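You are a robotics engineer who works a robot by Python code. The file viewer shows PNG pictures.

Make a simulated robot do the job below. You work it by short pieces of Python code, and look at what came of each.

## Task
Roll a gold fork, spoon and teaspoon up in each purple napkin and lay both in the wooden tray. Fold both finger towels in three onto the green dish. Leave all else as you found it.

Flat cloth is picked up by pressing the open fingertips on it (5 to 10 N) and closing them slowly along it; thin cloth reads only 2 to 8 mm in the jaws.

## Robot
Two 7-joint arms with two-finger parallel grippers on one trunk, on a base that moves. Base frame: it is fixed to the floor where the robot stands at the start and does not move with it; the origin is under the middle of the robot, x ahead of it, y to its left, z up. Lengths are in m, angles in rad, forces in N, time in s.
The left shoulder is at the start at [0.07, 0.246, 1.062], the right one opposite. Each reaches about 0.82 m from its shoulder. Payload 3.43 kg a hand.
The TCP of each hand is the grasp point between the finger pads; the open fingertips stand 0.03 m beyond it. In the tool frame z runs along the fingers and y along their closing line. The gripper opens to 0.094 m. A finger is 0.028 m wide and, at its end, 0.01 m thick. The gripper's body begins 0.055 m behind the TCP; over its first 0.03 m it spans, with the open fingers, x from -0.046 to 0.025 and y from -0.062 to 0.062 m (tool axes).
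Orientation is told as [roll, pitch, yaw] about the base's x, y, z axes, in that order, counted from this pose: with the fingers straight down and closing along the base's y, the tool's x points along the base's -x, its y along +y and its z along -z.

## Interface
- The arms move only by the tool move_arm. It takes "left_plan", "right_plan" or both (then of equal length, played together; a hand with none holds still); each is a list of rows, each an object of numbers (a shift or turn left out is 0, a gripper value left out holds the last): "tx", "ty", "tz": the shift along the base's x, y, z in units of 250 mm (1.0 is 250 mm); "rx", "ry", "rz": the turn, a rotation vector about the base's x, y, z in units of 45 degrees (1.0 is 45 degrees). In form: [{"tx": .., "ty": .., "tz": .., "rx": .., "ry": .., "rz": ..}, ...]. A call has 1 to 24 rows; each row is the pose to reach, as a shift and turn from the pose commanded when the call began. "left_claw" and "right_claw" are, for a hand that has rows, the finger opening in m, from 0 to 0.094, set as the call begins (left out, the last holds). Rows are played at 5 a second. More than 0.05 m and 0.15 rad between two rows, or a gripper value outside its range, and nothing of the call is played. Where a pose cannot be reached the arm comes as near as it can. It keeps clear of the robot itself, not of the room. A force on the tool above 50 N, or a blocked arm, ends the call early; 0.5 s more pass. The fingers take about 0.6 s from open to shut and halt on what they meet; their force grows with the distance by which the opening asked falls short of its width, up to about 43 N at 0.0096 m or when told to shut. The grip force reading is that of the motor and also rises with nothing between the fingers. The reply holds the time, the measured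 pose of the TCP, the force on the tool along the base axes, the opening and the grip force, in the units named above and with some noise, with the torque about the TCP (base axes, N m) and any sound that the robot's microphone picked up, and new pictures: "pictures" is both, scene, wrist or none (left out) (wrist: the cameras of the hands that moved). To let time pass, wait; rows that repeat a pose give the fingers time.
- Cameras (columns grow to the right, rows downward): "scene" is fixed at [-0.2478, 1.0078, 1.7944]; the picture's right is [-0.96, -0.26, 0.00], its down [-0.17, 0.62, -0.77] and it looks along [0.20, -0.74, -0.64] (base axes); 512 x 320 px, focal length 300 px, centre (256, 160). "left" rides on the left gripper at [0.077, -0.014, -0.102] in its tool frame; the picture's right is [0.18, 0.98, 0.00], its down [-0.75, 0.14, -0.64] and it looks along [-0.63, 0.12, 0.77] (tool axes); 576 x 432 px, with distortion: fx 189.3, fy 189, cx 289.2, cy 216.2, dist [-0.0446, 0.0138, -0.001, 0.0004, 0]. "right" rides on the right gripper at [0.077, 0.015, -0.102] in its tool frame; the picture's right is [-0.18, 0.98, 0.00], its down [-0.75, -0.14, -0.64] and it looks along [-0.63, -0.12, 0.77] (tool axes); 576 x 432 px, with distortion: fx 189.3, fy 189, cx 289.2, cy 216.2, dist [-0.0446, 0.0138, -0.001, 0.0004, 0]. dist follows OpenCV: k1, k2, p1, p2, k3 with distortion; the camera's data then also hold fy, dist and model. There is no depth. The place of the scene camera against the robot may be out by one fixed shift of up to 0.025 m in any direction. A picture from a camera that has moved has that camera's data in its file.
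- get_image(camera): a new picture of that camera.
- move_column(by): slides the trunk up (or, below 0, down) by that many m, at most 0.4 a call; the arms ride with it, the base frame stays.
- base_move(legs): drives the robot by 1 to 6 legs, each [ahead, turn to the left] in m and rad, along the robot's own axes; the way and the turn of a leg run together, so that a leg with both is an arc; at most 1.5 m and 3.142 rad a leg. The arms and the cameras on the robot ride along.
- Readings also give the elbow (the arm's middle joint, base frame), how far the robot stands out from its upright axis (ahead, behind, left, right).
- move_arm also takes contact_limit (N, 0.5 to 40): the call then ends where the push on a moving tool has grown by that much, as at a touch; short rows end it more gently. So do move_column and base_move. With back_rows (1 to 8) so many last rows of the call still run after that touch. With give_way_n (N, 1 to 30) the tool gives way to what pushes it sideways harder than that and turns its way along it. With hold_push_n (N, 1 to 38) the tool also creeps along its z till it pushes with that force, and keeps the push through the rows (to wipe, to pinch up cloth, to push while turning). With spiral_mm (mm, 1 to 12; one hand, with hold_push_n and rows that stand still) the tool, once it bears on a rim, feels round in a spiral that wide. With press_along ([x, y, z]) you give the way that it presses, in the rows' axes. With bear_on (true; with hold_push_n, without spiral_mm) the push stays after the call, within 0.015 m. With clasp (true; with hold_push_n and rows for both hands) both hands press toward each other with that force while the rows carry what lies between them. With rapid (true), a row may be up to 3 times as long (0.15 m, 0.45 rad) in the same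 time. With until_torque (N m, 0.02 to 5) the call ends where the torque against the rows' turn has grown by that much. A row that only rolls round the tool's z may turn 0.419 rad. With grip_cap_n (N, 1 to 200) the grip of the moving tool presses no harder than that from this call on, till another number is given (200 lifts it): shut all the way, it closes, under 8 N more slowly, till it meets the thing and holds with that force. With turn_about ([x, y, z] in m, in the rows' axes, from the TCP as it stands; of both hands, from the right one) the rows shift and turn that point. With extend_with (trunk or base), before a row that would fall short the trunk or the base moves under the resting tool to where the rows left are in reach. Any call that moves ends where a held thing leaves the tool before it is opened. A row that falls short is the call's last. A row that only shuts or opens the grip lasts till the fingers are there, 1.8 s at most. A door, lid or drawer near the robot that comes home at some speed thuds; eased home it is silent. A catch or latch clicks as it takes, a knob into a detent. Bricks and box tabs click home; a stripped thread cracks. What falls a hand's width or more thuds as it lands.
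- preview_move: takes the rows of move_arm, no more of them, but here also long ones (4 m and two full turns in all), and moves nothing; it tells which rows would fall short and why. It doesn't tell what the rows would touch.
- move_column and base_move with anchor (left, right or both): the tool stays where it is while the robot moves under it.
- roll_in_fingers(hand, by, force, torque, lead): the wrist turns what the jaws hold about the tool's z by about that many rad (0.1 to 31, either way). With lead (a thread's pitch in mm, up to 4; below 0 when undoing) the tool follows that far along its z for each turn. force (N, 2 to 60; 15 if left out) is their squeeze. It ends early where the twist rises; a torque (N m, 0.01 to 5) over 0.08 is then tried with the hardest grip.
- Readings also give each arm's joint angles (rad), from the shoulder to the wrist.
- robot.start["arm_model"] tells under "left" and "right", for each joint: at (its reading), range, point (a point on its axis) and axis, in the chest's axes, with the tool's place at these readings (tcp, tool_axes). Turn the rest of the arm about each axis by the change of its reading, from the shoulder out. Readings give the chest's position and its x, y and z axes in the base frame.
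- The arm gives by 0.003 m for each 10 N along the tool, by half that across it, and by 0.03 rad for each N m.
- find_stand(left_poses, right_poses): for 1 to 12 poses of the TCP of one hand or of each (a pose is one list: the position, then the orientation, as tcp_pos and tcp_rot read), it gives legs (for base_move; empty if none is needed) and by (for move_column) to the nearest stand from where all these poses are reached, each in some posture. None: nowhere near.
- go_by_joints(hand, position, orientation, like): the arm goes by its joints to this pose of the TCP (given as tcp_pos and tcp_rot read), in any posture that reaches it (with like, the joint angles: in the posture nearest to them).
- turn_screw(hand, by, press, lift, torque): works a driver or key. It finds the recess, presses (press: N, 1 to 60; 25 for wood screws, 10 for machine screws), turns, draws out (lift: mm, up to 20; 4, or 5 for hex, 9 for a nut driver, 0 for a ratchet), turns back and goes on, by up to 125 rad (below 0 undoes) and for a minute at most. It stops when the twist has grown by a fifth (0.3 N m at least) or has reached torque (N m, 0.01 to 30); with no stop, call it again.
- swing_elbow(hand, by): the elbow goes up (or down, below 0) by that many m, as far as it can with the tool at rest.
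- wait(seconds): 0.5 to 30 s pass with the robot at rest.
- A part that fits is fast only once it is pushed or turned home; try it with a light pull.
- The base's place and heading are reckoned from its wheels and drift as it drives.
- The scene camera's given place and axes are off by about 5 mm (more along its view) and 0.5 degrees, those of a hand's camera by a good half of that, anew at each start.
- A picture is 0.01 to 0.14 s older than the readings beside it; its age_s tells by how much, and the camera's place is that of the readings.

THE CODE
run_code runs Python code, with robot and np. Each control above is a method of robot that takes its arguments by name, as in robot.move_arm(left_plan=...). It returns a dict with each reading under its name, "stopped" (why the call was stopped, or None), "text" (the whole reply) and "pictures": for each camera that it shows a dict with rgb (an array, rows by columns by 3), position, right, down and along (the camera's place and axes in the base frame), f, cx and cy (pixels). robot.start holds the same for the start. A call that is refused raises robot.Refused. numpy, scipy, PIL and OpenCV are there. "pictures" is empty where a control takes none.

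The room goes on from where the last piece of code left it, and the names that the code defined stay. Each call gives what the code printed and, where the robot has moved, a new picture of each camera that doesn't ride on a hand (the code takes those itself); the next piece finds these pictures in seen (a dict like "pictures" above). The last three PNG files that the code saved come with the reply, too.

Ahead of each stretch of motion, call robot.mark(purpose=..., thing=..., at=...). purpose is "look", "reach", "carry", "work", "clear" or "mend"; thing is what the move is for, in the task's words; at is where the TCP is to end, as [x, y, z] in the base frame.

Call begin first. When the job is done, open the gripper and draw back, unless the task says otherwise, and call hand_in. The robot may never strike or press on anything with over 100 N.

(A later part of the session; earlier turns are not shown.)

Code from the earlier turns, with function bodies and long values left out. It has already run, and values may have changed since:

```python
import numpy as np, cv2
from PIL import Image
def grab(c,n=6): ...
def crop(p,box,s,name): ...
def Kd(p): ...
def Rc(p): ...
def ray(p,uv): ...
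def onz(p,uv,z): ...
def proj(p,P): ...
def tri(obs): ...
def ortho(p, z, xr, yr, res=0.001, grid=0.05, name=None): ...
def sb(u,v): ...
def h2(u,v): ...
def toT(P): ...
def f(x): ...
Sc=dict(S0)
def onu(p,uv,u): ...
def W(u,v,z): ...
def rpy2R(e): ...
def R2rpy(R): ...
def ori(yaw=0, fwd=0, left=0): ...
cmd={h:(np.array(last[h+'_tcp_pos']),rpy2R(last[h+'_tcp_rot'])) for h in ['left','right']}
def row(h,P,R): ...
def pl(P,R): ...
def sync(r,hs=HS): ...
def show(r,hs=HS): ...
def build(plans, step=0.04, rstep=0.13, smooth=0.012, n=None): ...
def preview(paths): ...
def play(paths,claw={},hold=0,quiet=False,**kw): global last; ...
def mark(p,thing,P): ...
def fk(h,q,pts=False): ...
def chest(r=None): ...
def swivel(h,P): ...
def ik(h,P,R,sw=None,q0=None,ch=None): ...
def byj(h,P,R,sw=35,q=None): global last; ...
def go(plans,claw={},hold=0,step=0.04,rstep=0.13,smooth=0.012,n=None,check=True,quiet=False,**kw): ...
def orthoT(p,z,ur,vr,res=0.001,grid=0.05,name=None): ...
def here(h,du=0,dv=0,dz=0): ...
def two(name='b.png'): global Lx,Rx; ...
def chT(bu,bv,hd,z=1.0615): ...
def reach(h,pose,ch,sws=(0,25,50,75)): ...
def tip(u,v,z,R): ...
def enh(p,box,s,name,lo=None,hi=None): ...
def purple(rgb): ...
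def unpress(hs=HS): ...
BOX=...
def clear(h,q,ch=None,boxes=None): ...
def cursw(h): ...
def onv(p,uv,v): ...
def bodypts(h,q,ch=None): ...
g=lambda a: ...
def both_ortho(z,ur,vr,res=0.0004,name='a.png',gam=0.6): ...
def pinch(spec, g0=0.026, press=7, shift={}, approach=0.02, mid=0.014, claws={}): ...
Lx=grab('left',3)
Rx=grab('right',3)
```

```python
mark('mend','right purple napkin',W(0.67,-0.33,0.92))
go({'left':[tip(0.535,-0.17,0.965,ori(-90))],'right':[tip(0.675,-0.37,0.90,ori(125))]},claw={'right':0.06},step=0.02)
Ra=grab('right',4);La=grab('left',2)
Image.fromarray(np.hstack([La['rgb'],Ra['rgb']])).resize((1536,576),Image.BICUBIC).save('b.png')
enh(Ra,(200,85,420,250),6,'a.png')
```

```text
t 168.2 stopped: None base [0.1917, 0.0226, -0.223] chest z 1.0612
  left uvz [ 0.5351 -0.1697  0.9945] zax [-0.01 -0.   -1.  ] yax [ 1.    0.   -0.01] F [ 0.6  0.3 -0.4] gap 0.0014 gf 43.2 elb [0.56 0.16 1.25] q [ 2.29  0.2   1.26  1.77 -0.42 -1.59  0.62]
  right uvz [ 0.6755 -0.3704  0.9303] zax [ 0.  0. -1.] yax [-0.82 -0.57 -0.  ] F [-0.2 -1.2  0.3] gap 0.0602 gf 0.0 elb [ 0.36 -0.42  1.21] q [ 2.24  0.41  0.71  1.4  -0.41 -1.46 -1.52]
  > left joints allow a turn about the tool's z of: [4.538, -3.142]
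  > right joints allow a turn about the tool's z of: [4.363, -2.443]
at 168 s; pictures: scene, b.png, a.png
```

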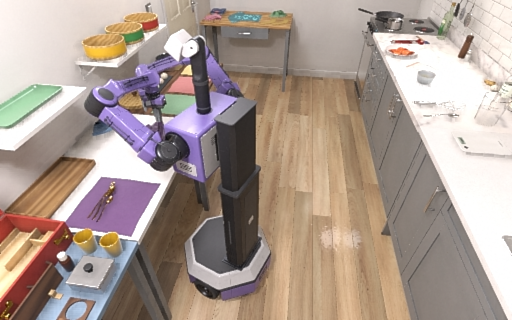

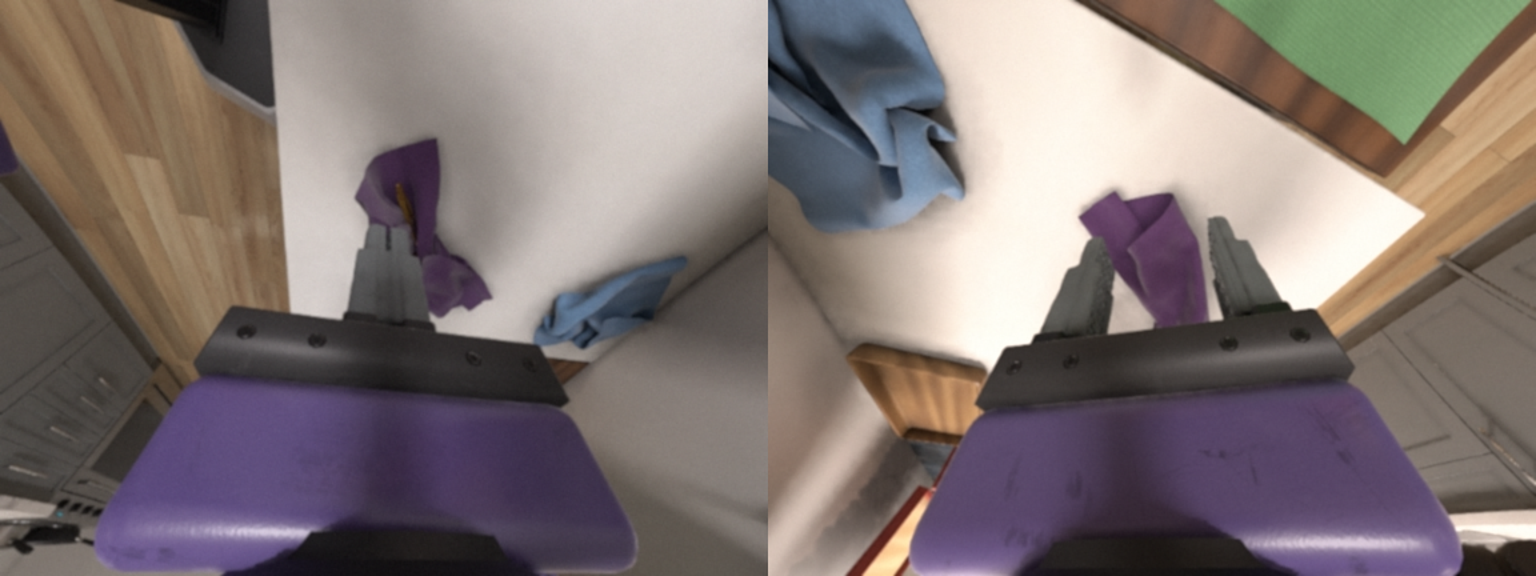

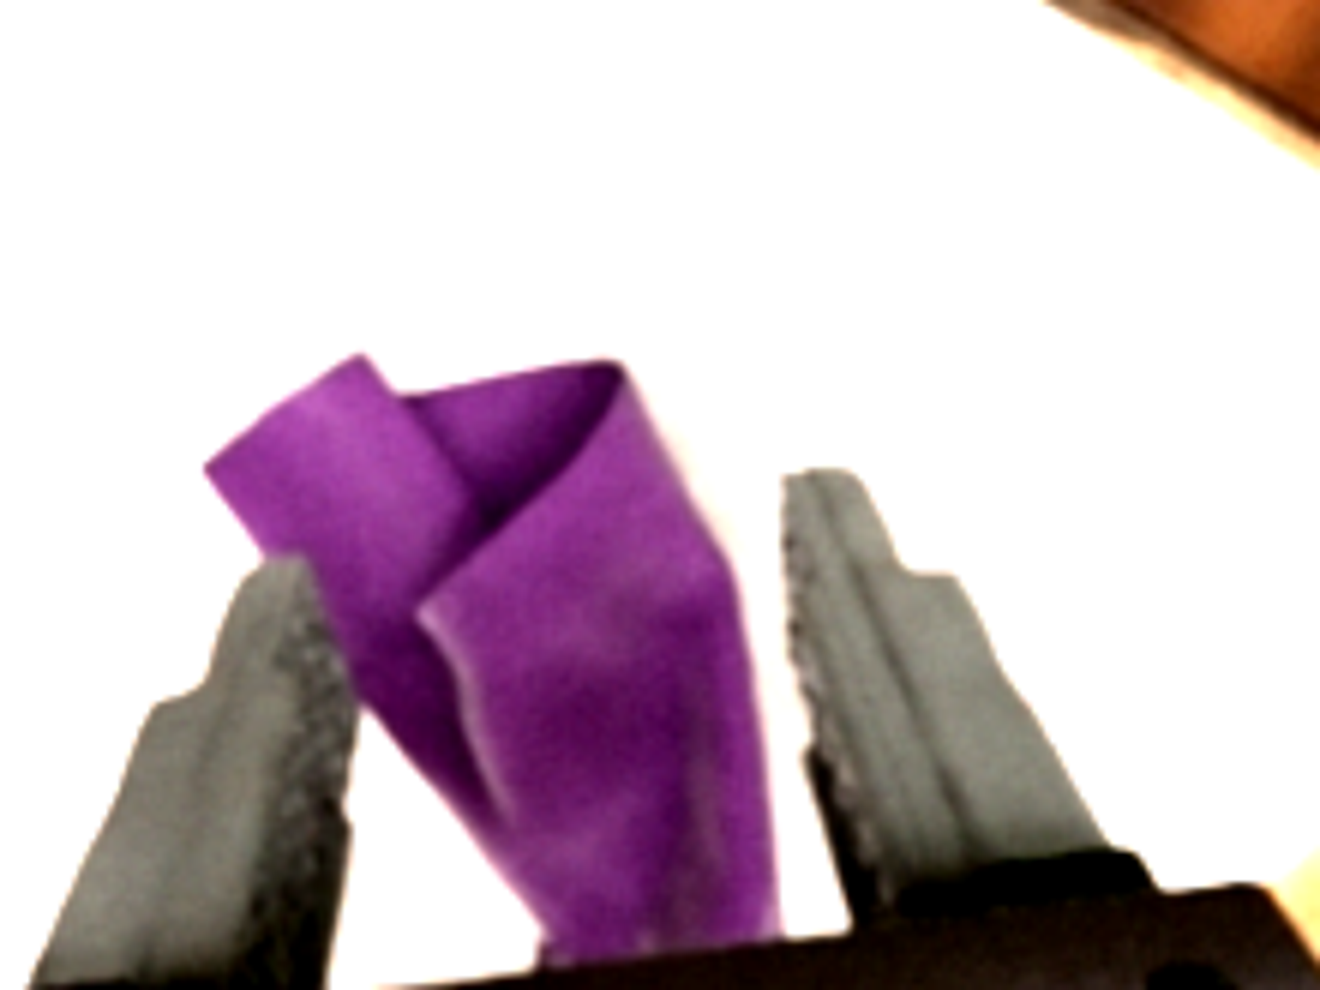

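```python
La=grab('left',16)
enh(La,(255,90,385,250),8,'a.png')
print(tri([(Rx,(265.3,191.2)),(Ra,(269.0,185.7))]))
for z in [0.805,0.82,0.835,0.85]:
    P=onz(Ra,(269.0,185.7),z);print(z,toT(P),(proj(La,P)-[255,90]+0.5)*8)
for q in [(362,354),(205,467),(622,362),(735,570),(510,820),(780,940),(540,930)]:
    print(q,toT(onz(Ra,(200+q[0]/6-.5,85+q[1]/6-.5),0.805)))
```

```text
(array([ 0.717 , -0.2455,  0.834 ]), [0.006247188289961361, 0.0062471882899614445])
0.805 [ 0.6775 -0.3065  0.805 ] [ 739.6613 1003.1534]
0.82 [ 0.6795 -0.3155  0.82  ] [ 747.115  1070.5544]
0.835 [ 0.6815 -0.3244  0.835 ] [ 754.7113 1139.9583]
0.85 [ 0.6834 -0.3333  0.85  ] [ 762.4499 1211.4168]
(362, 354) [ 0.7079 -0.3565  0.805 ]
(205, 467) [ 0.7307 -0.3202  0.805 ]
(622, 362) [ 0.6602 -0.3764  0.805 ]
(735, 570) [ 0.6158 -0.3453  0.805 ]
(510, 820) [ 0.632  -0.2553  0.805 ]
(780, 940) [ 0.5409 -0.2449  0.805 ]
(540, 930) [ 0.6069 -0.2195  0.805 ]
at 168 s; pictures: a.png
```

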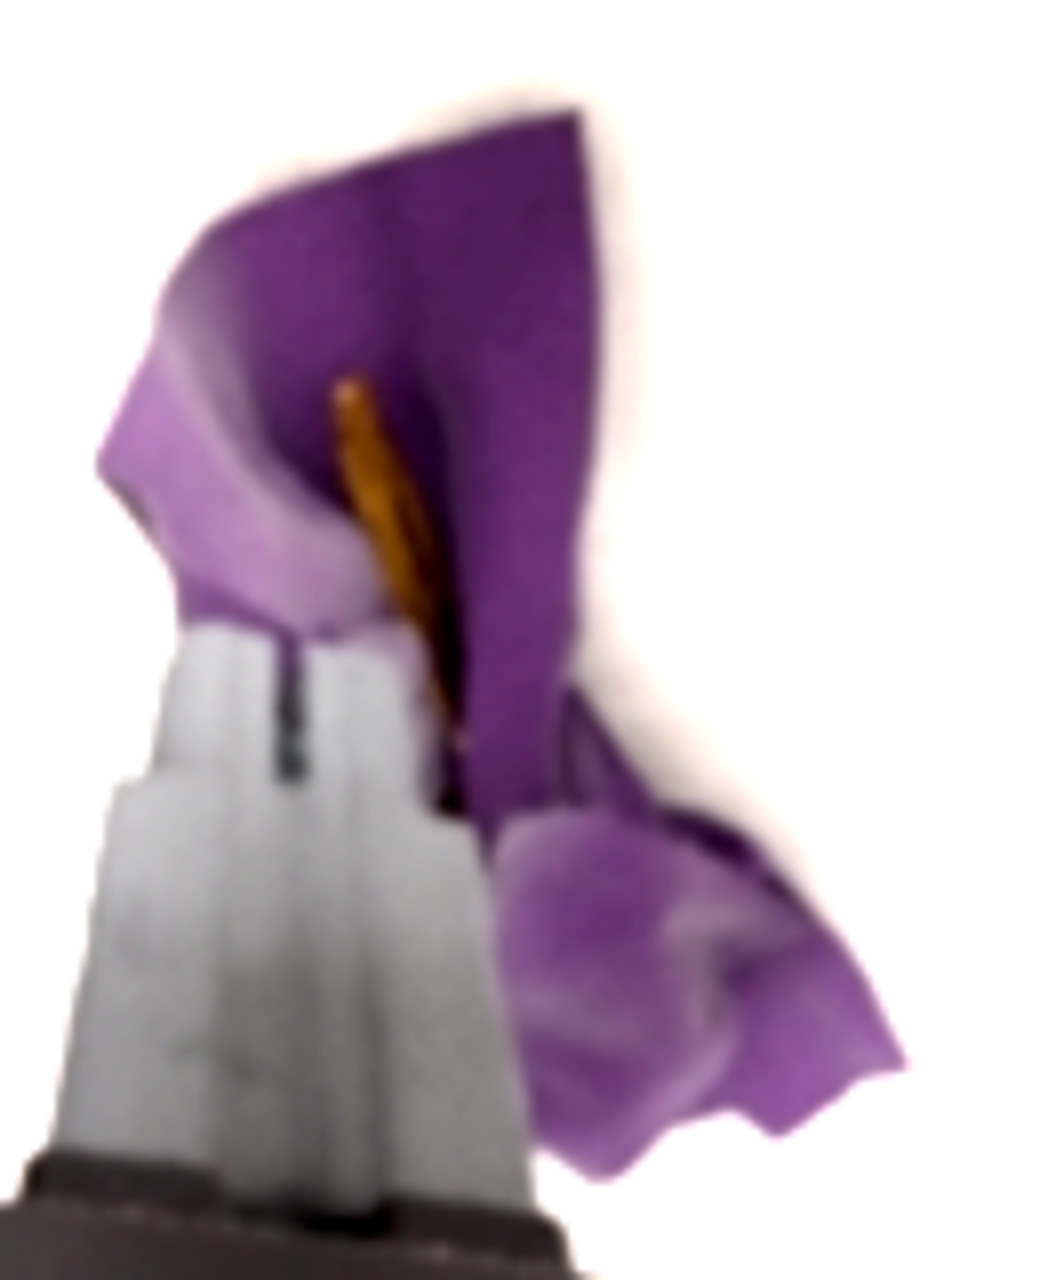

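```python
mark('mend','right purple napkin',W(0.63,-0.24,1.10))
go({'left':[tip(0.58,-0.20,1.03,ori(-90,5,-10)),tip(0.64,-0.24,1.085,ori(-90,12,-22))],'right':[tip(0.66,-0.40,0.90,ori(110,0,20)),tip(0.645,-0.40,0.885,ori(90,0,42))]},claw={'right':0.07},step=0.016,smooth=0.008)
Ra=grab('right',3);La=grab('left',2)
Image.fromarray(np.hstack([La['rgb'],Ra['rgb']])).resize((1536,576),Image.BICUBIC).save('b.png')
crop(Ra,(180,110,420,270),5,'a.png')
crop(grab('scene',2),(90,80,190,180),10,'c.png')
```

```text
t 171.0 stopped: None base [0.1917, 0.0226, -0.223] chest z 1.0619
  left uvz [ 0.6337 -0.2279  1.112 ] zax [ 0.2  -0.37 -0.91] yax [0.98 0.08 0.19] F [ 1.1 -0.4 -1. ] gap 0.0014 gf 42.7 elb [0.56 0.17 1.25] q [ 2.31  0.25  1.35  1.5  -0.65 -1.46  0.45]
  right uvz [ 0.645  -0.4208  0.9081] zax [ 0.    0.67 -0.75] yax [-1.  0.  0.] F [-0.7 -1.5 -0.4] gap 0.0703 gf 0.1 elb [ 0.33 -0.49  1.14] q [ 2.01  0.7   0.74  1.17  0.21 -1.67 -1.35]
  > left joints allow a turn about the tool's z of: [4.189, -3.316]
  > right joints allow a turn about the tool's z of: [4.712, -1.92]
at 173 s; pictures: scene, b.png, a.png, c.png
```

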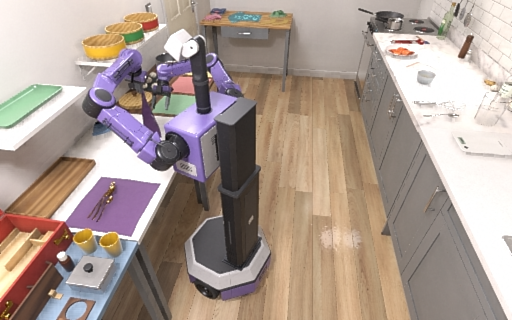

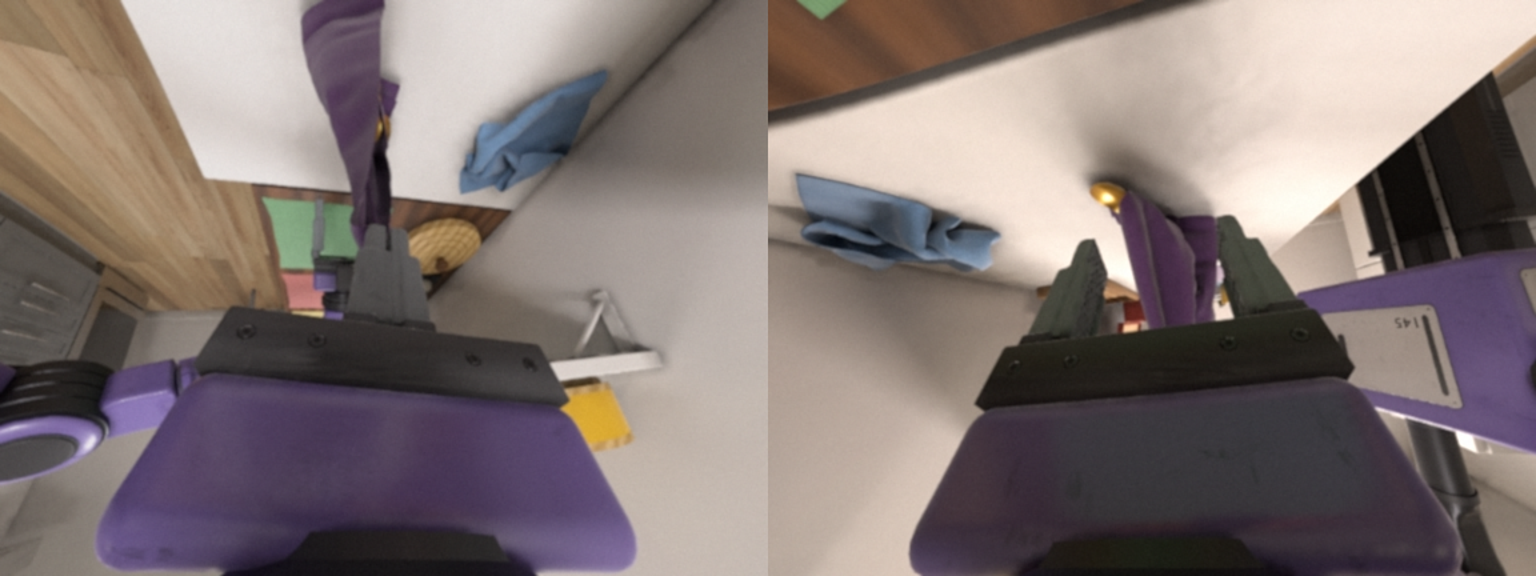

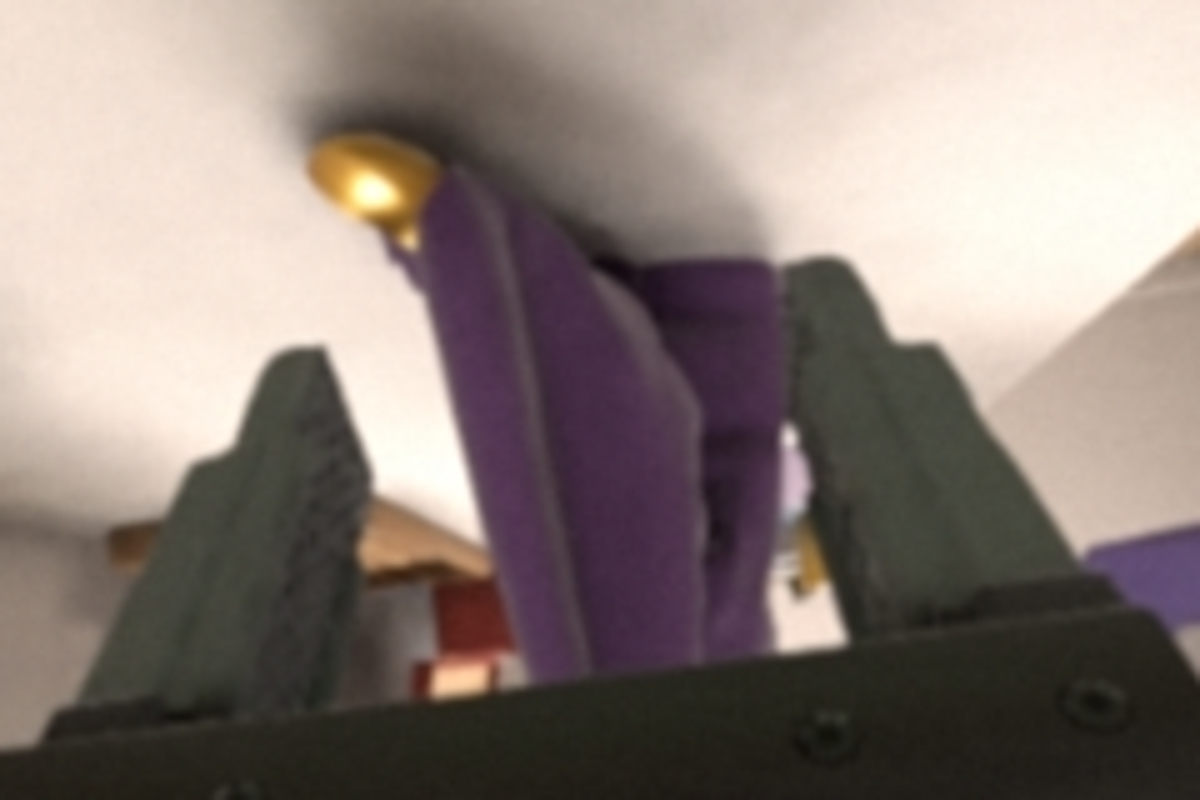

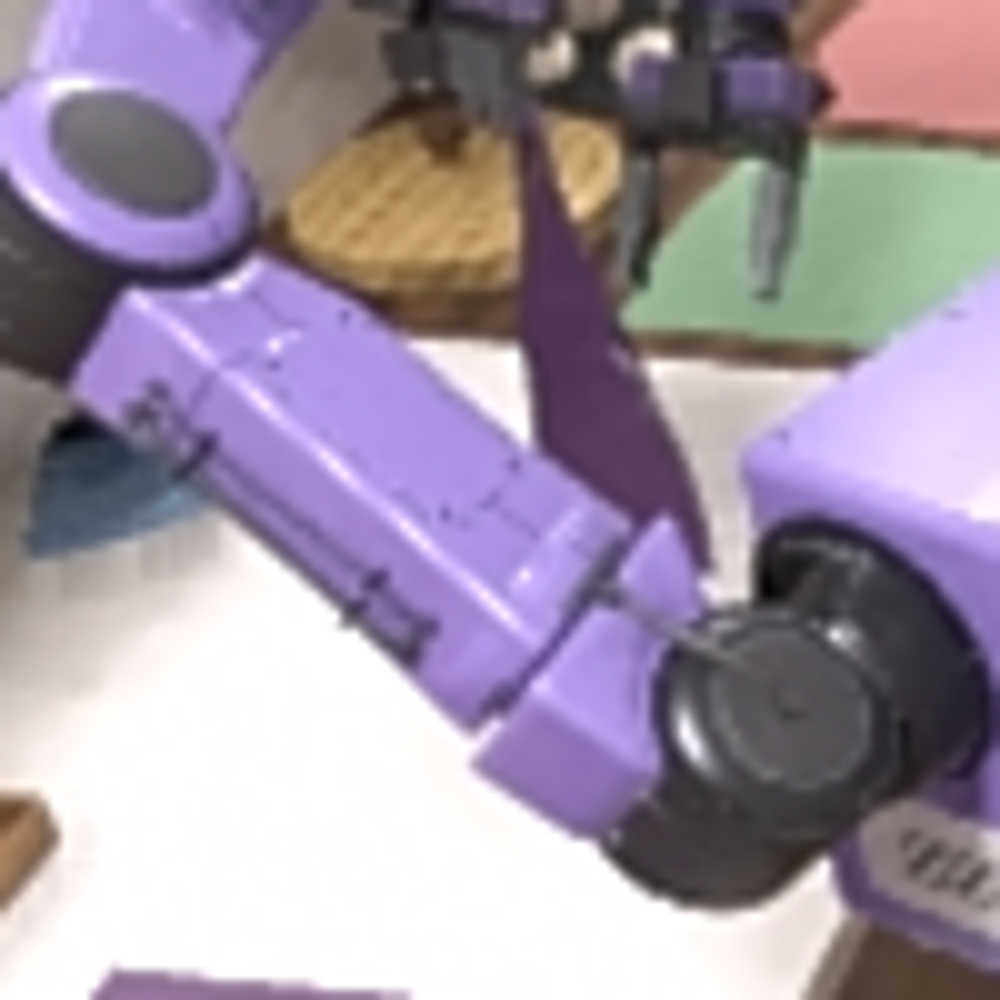

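```python
mark('mend','right purple napkin',W(0.61,-0.16,1.17))
go({'left':[tip(0.63,-0.21,1.115,ori(-90,12,-22)),tip(0.62,-0.17,1.135,ori(-90,12,-22))]},step=0.008,smooth=0.004)
Ra=grab('right',2);La=grab('left',2)
Image.fromarray(np.hstack([La['rgb'],Ra['rgb']])).resize((1536,576),Image.BICUBIC).save('b.png')
crop(Ra,(180,110,420,270),5,'a.png')
crop(La,(200,0,380,180),6,'c.png')
```

```text
t 176.0 stopped: None base [0.1917, 0.0226, -0.223] chest z 1.0614
  left uvz [ 0.6134 -0.1585  1.1612] zax [ 0.2  -0.37 -0.91] yax [0.98 0.07 0.19] F [ 1.6 -0.6 -0.8] gap 0.0014 gf 43.5 elb [0.54 0.24 1.27] q [ 2.44  0.44  1.38  1.66 -0.52 -1.57  0.48]
  > left joints allow a turn about the tool's z of: [4.363, -2.967]
at 177 s; pictures: scene, b.png, a.png, c.png
```

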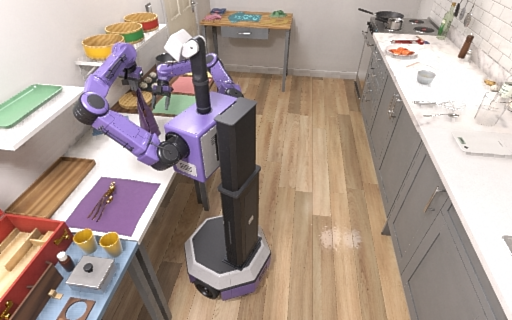

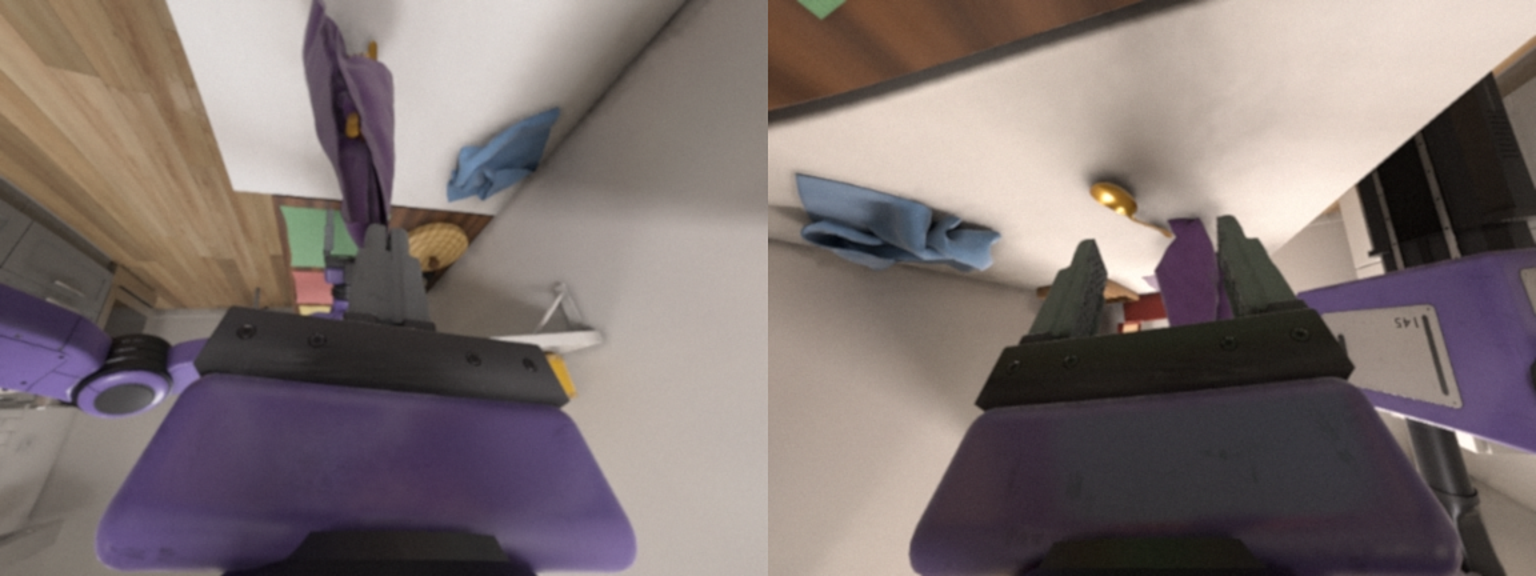

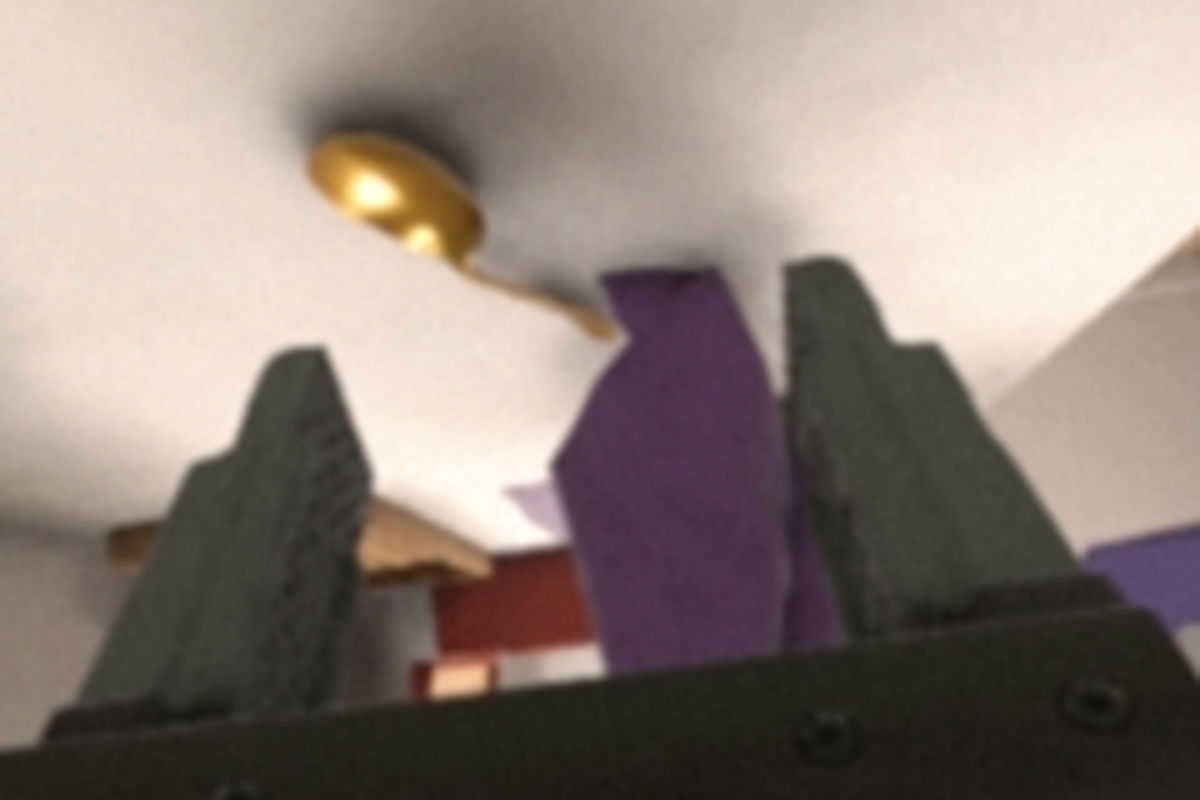

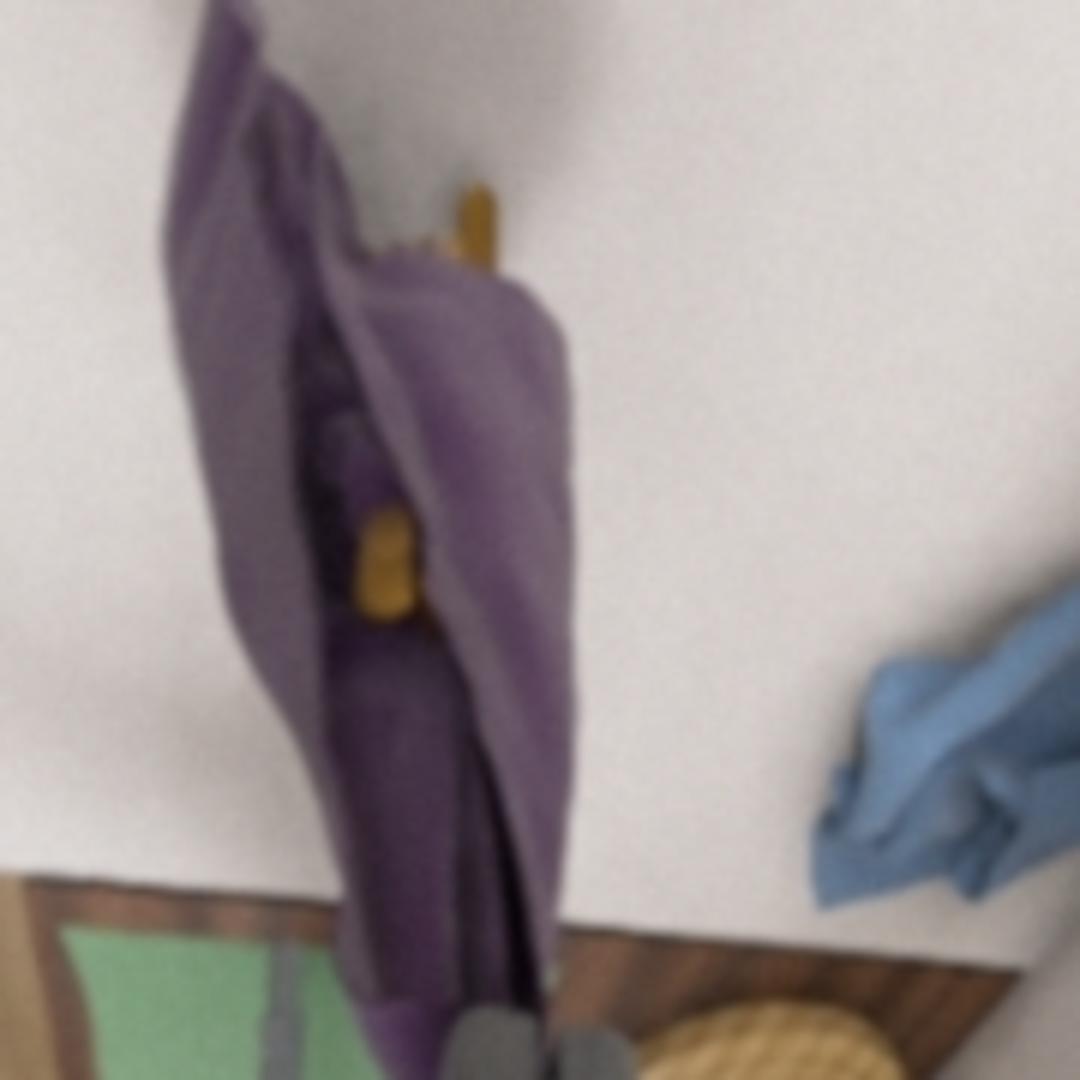

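```python
mark('mend','right purple napkin',W(0.60,-0.05,1.16))
go({'left':[tip(0.61,-0.10,1.135,ori(-90,12,-15)),tip(0.60,-0.045,1.13,ori(-90,10,-10))]},step=0.012,smooth=0.004)
Ra=grab('right',2);La=grab('left',2)
Image.fromarray(np.hstack([La['rgb'],Ra['rgb']])).resize((1536,576),Image.BICUBIC).save('b.png')
crop(Ra,(230,120,400,260),7,'a.png')
crop(La,(200,0,380,180),6,'c.png')
```

```text
t 180.0 stopped: None base [0.1917, 0.0226, -0.223] chest z 1.0609
  left uvz [ 0.5945 -0.0391  1.1584] zax [ 0.17 -0.17 -0.97] yax [0.99 0.03 0.17] F [ 0.4  0.6 -0.9] gap 0.0014 gf 43.2 elb [0.52 0.32 1.26] q [ 2.59  0.69  1.31  1.88 -0.27 -1.89  0.54]
  > left joints allow a turn about the tool's z of: [4.363, -2.793]
at 182 s; pictures: scene, b.png, a.png, c.png
```

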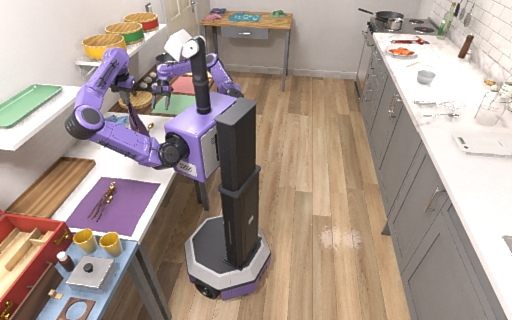

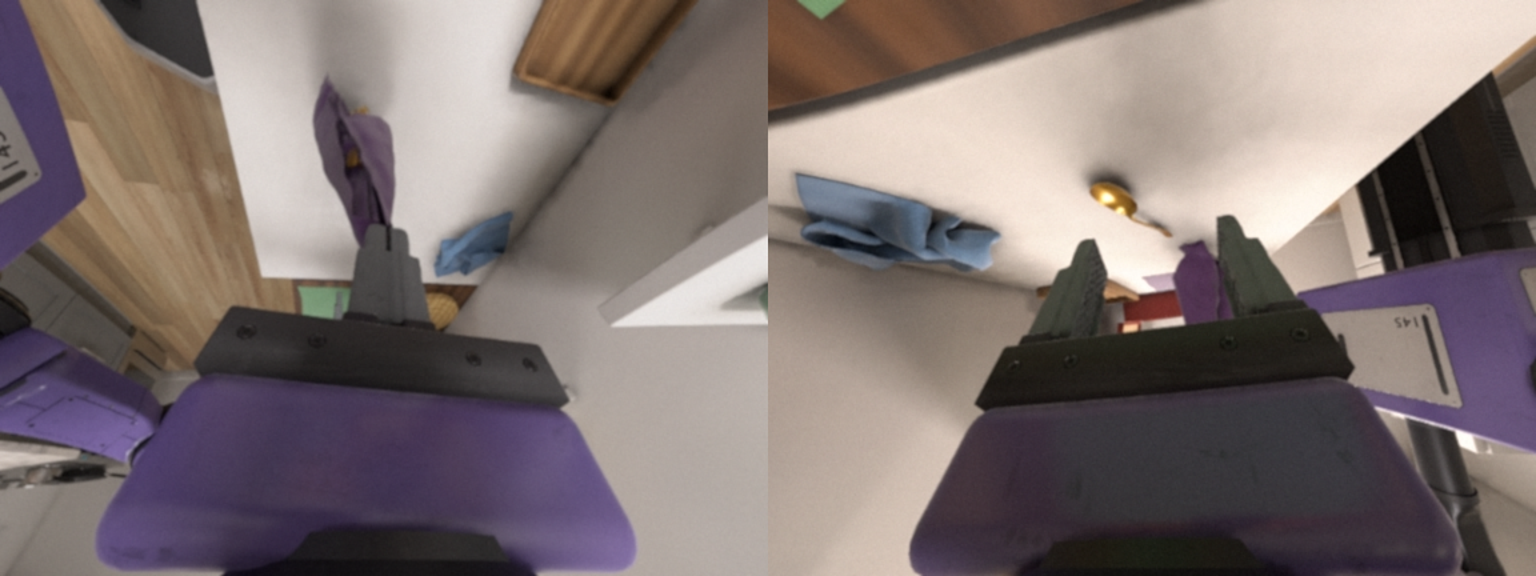

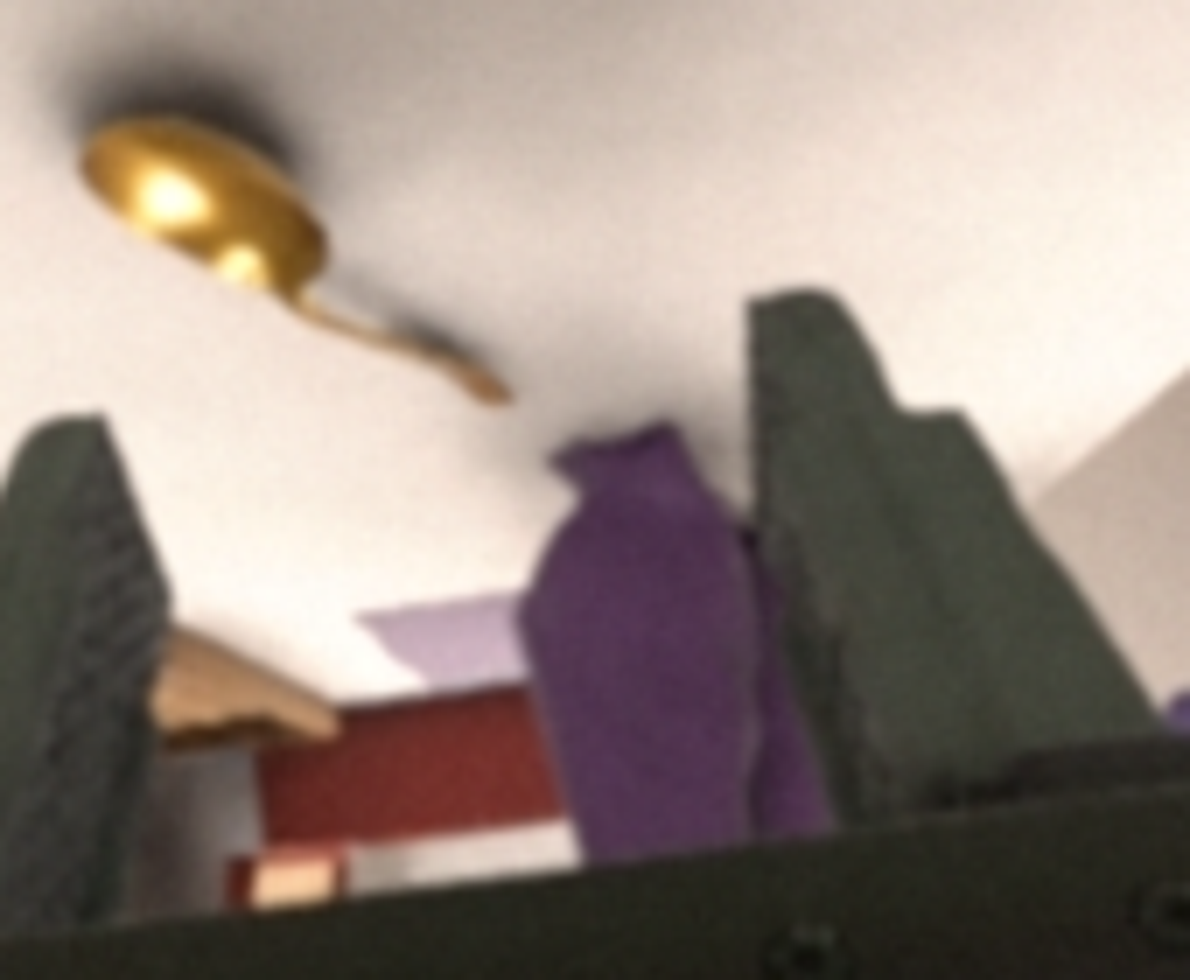

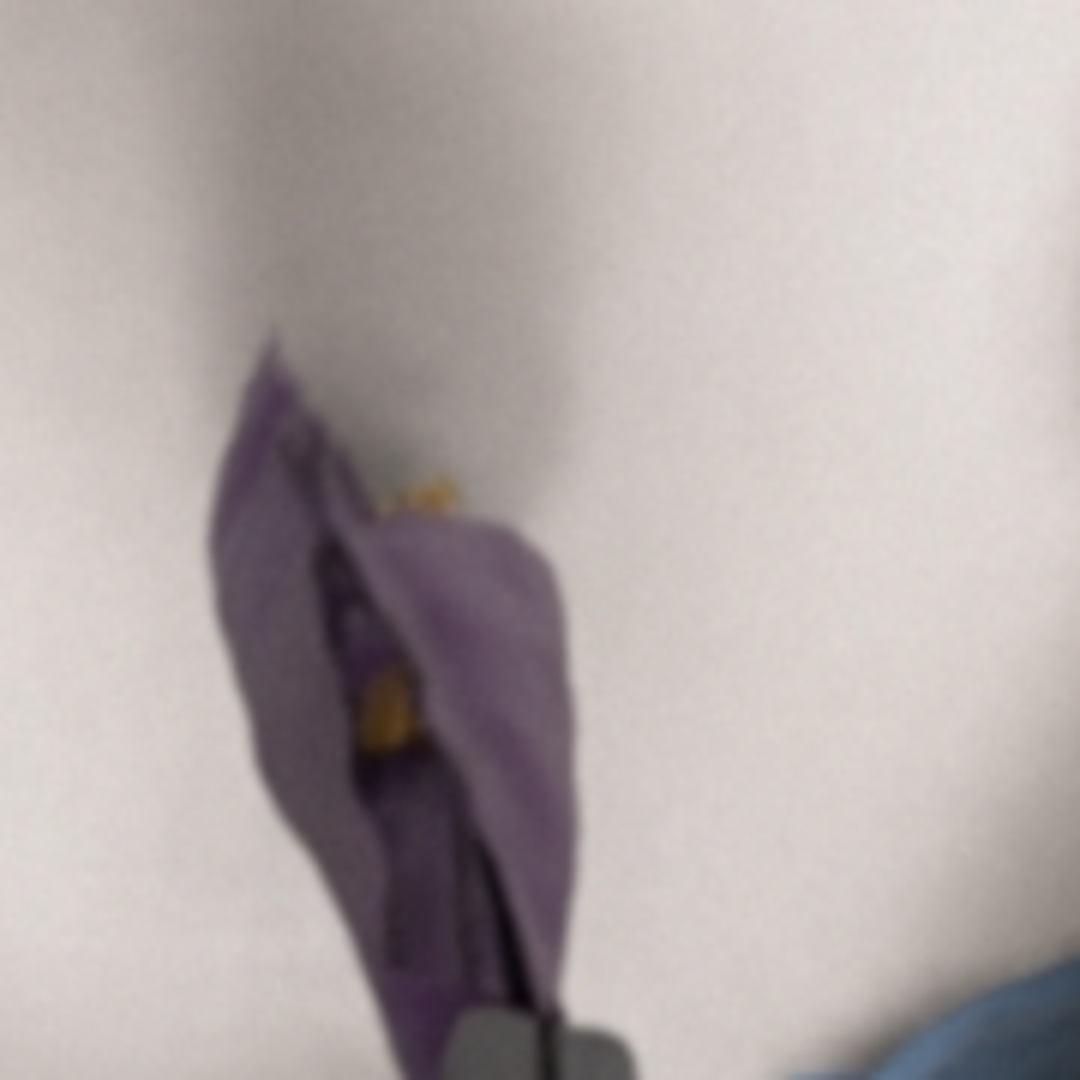

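```python
La=grab('left',4);Ra=grab('right',4)
print('shelf corner',[toT(x) if i==0 else x for i,x in enumerate(tri([(La,(458,243.5)),(Sc,sb(518,45))]))])
for q in [(324,180),(308,185.5),(304.5,206)]: print(q,toT(onv(Ra,q,-0.06)))
for q in [(272,81),(265,119),(245.5,56),(293,95)]:
    print(q,[toT(onz(La,q,z)) for z in [0.8,0.85,0.9,1.0]])
crop(La,(420,150,576,320),7,'a.png')
a=La['rgb'][45:190,220:320].astype(float);a=(255*((a-20).clip(0)/200).clip(0,1)**0.6).astype(np.uint8)
Image.fromarray(a).resize((800,1160),Image.BICUBIC).save('b.png')
crop(grab('scene',4),(90,80,190,180),10,'c.png')
```

```text
shelf corner [array([ 0.7854, -0.0744,  1.1703]), [0.002707202976023254, 0.002707202976023101]]
(324, 180) [ 0.5866 -0.06    0.7761]
(308, 185.5) [ 0.6299 -0.06    0.784 ]
(304.5, 206) [ 0.6465 -0.06    0.8372]
(272, 81) [array([ 0.6136, -0.0611,  0.8   ]), array([ 0.6078, -0.0481,  0.85  ]), array([ 0.6021, -0.0352,  0.9   ]), array([ 0.5906, -0.0093,  1.    ])]
(265, 119) [array([ 0.6089, -0.1376,  0.8   ]), array([ 0.6037, -0.116 ,  0.85  ]), array([ 0.5984, -0.0944,  0.9   ]), array([ 0.588 , -0.0512,  1.    ])]
(245.5, 56) [array([ 0.5606, -0.0306,  0.8   ]), array([ 0.5608, -0.0211,  0.85  ]), array([ 0.5611, -0.0117,  0.9   ]), array([0.5616, 0.0073, 1.    ])]
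(293, 95) [array([ 0.6611, -0.0786,  0.8   ]), array([ 0.65  , -0.0637,  0.85  ]), array([ 0.6388, -0.0488,  0.9   ]), array([ 0.6165, -0.0189,  1.    ])]
at 182 s; pictures: a.png, b.png, c.png
```

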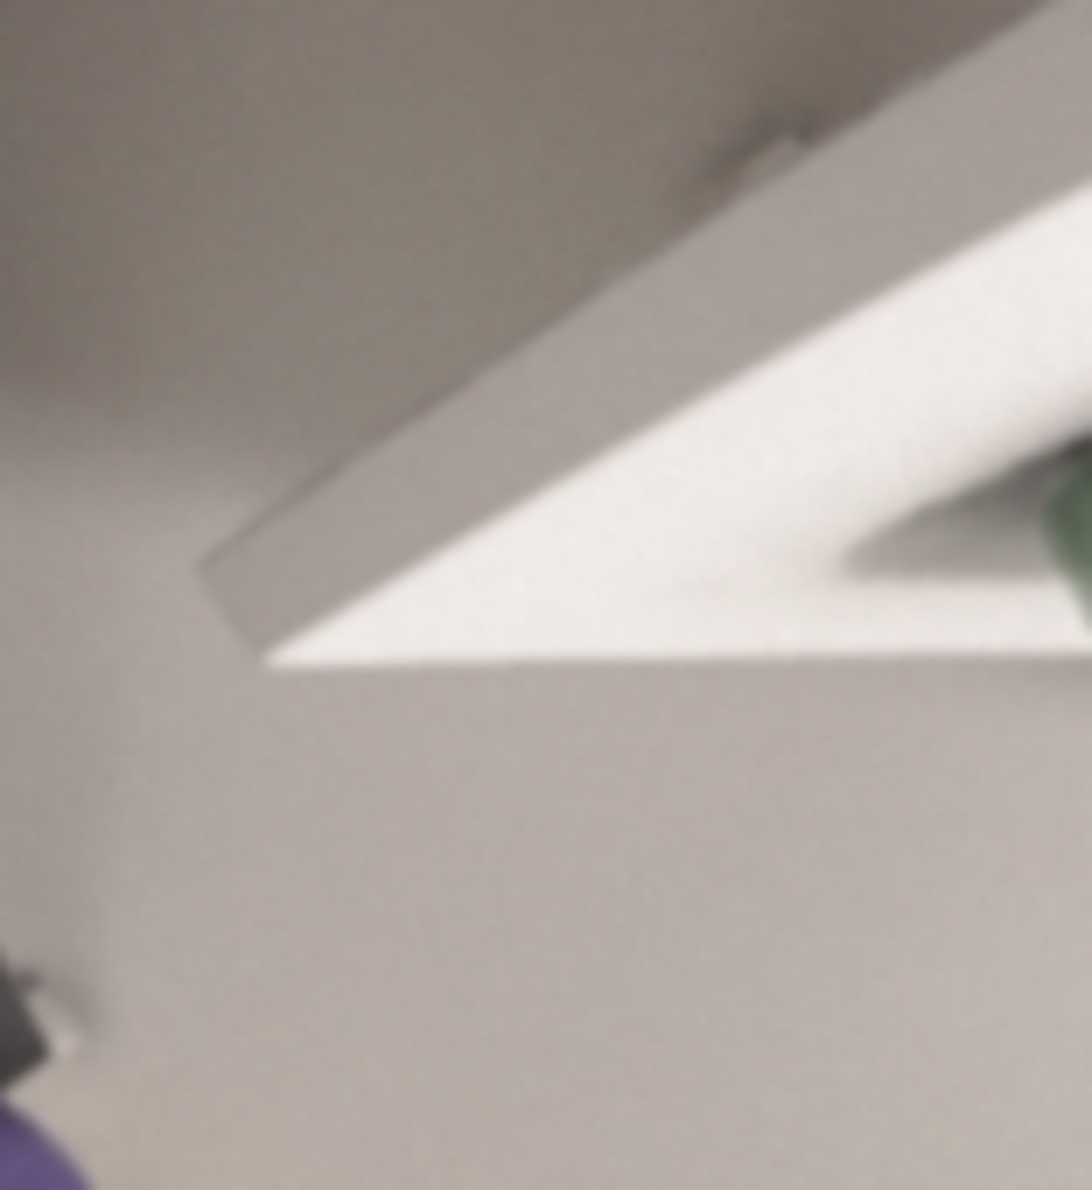

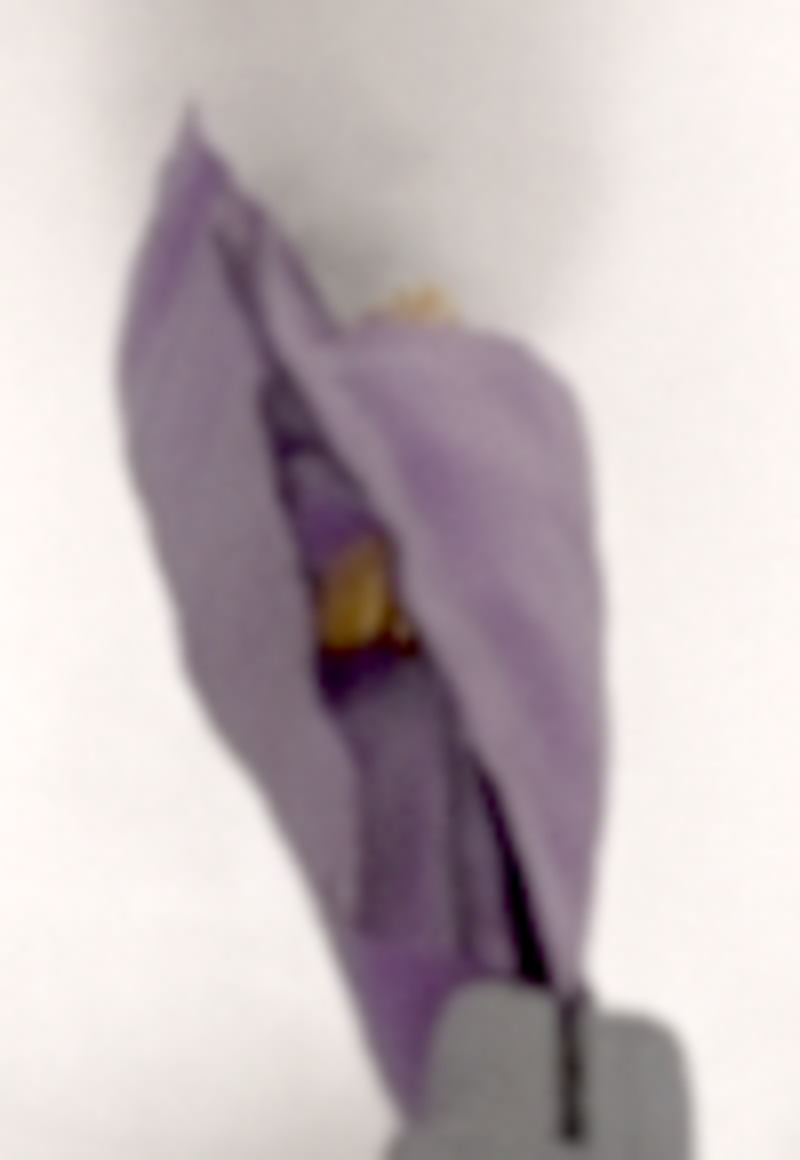

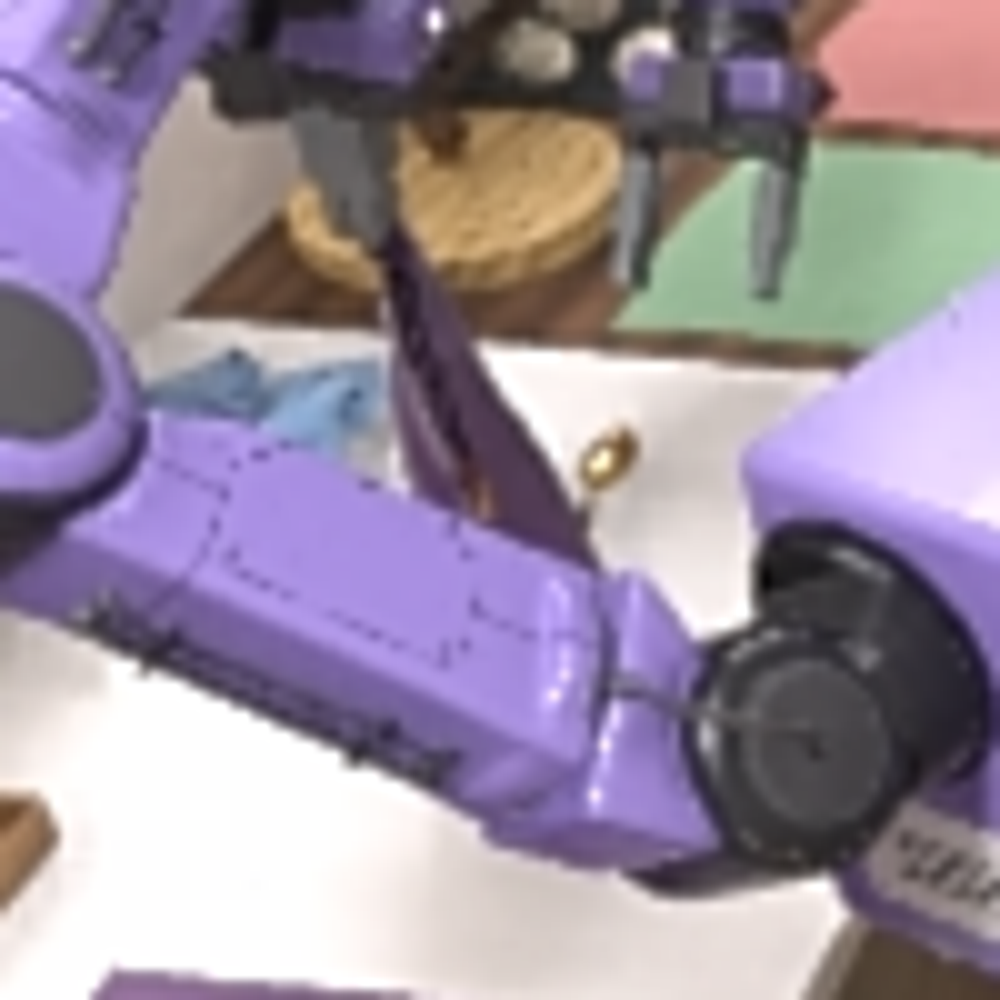

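```python
BOX['shelf']=([0.775,-0.08,1.15],[1.03,0.385,1.172]);BOX['dish']=([0.86,-0.06,1.17],[1.02,0.28,1.195])
mark('mend','right purple napkin',W(0.60,-0.07,1.22))
go({'left':[tip(0.605,-0.07,1.19,ori(-90,10,-10))],'right':[tip(0.63,-0.30,0.885,ori(90,0,58))]},step=0.012,smooth=0.004)
Ra=grab('right',2);La=grab('left',2)
Image.fromarray(np.hstack([La['rgb'],Ra['rgb']])).resize((1536,576),Image.BICUBIC).save('b.png')
crop(Ra,(230,100,400,260),7,'a.png')
crop(La,(200,30,360,190),6,'c.png')
```

```text
t 184.0 stopped: None base [0.1917, 0.0226, -0.223] chest z 1.061
  left uvz [ 0.5996 -0.0646  1.2189] zax [ 0.17 -0.17 -0.97] yax [0.99 0.03 0.17] F [ 0.7 -0.6 -1.5] gap 0.0014 gf 43.5 elb [0.51 0.28 1.29] q [ 2.63  0.53  1.32  1.61 -0.12 -2.04  0.54]
  right uvz [ 0.6297 -0.3259  0.9015] zax [ 0.    0.85 -0.53] yax [-1.  0.  0.] F [-0.1 -1.6 -1.2] gap 0.0703 gf 0.1 elb [ 0.32 -0.5   1.13] q [ 1.95  0.75  0.82  1.42  0.32 -1.48 -1.43]
  > left joints allow a turn about the tool's z of: [4.363, -2.793]
  > right joints allow a turn about the tool's z of: [4.887, -2.443]
at 184 s; pictures: scene, b.png, a.png, c.png
```

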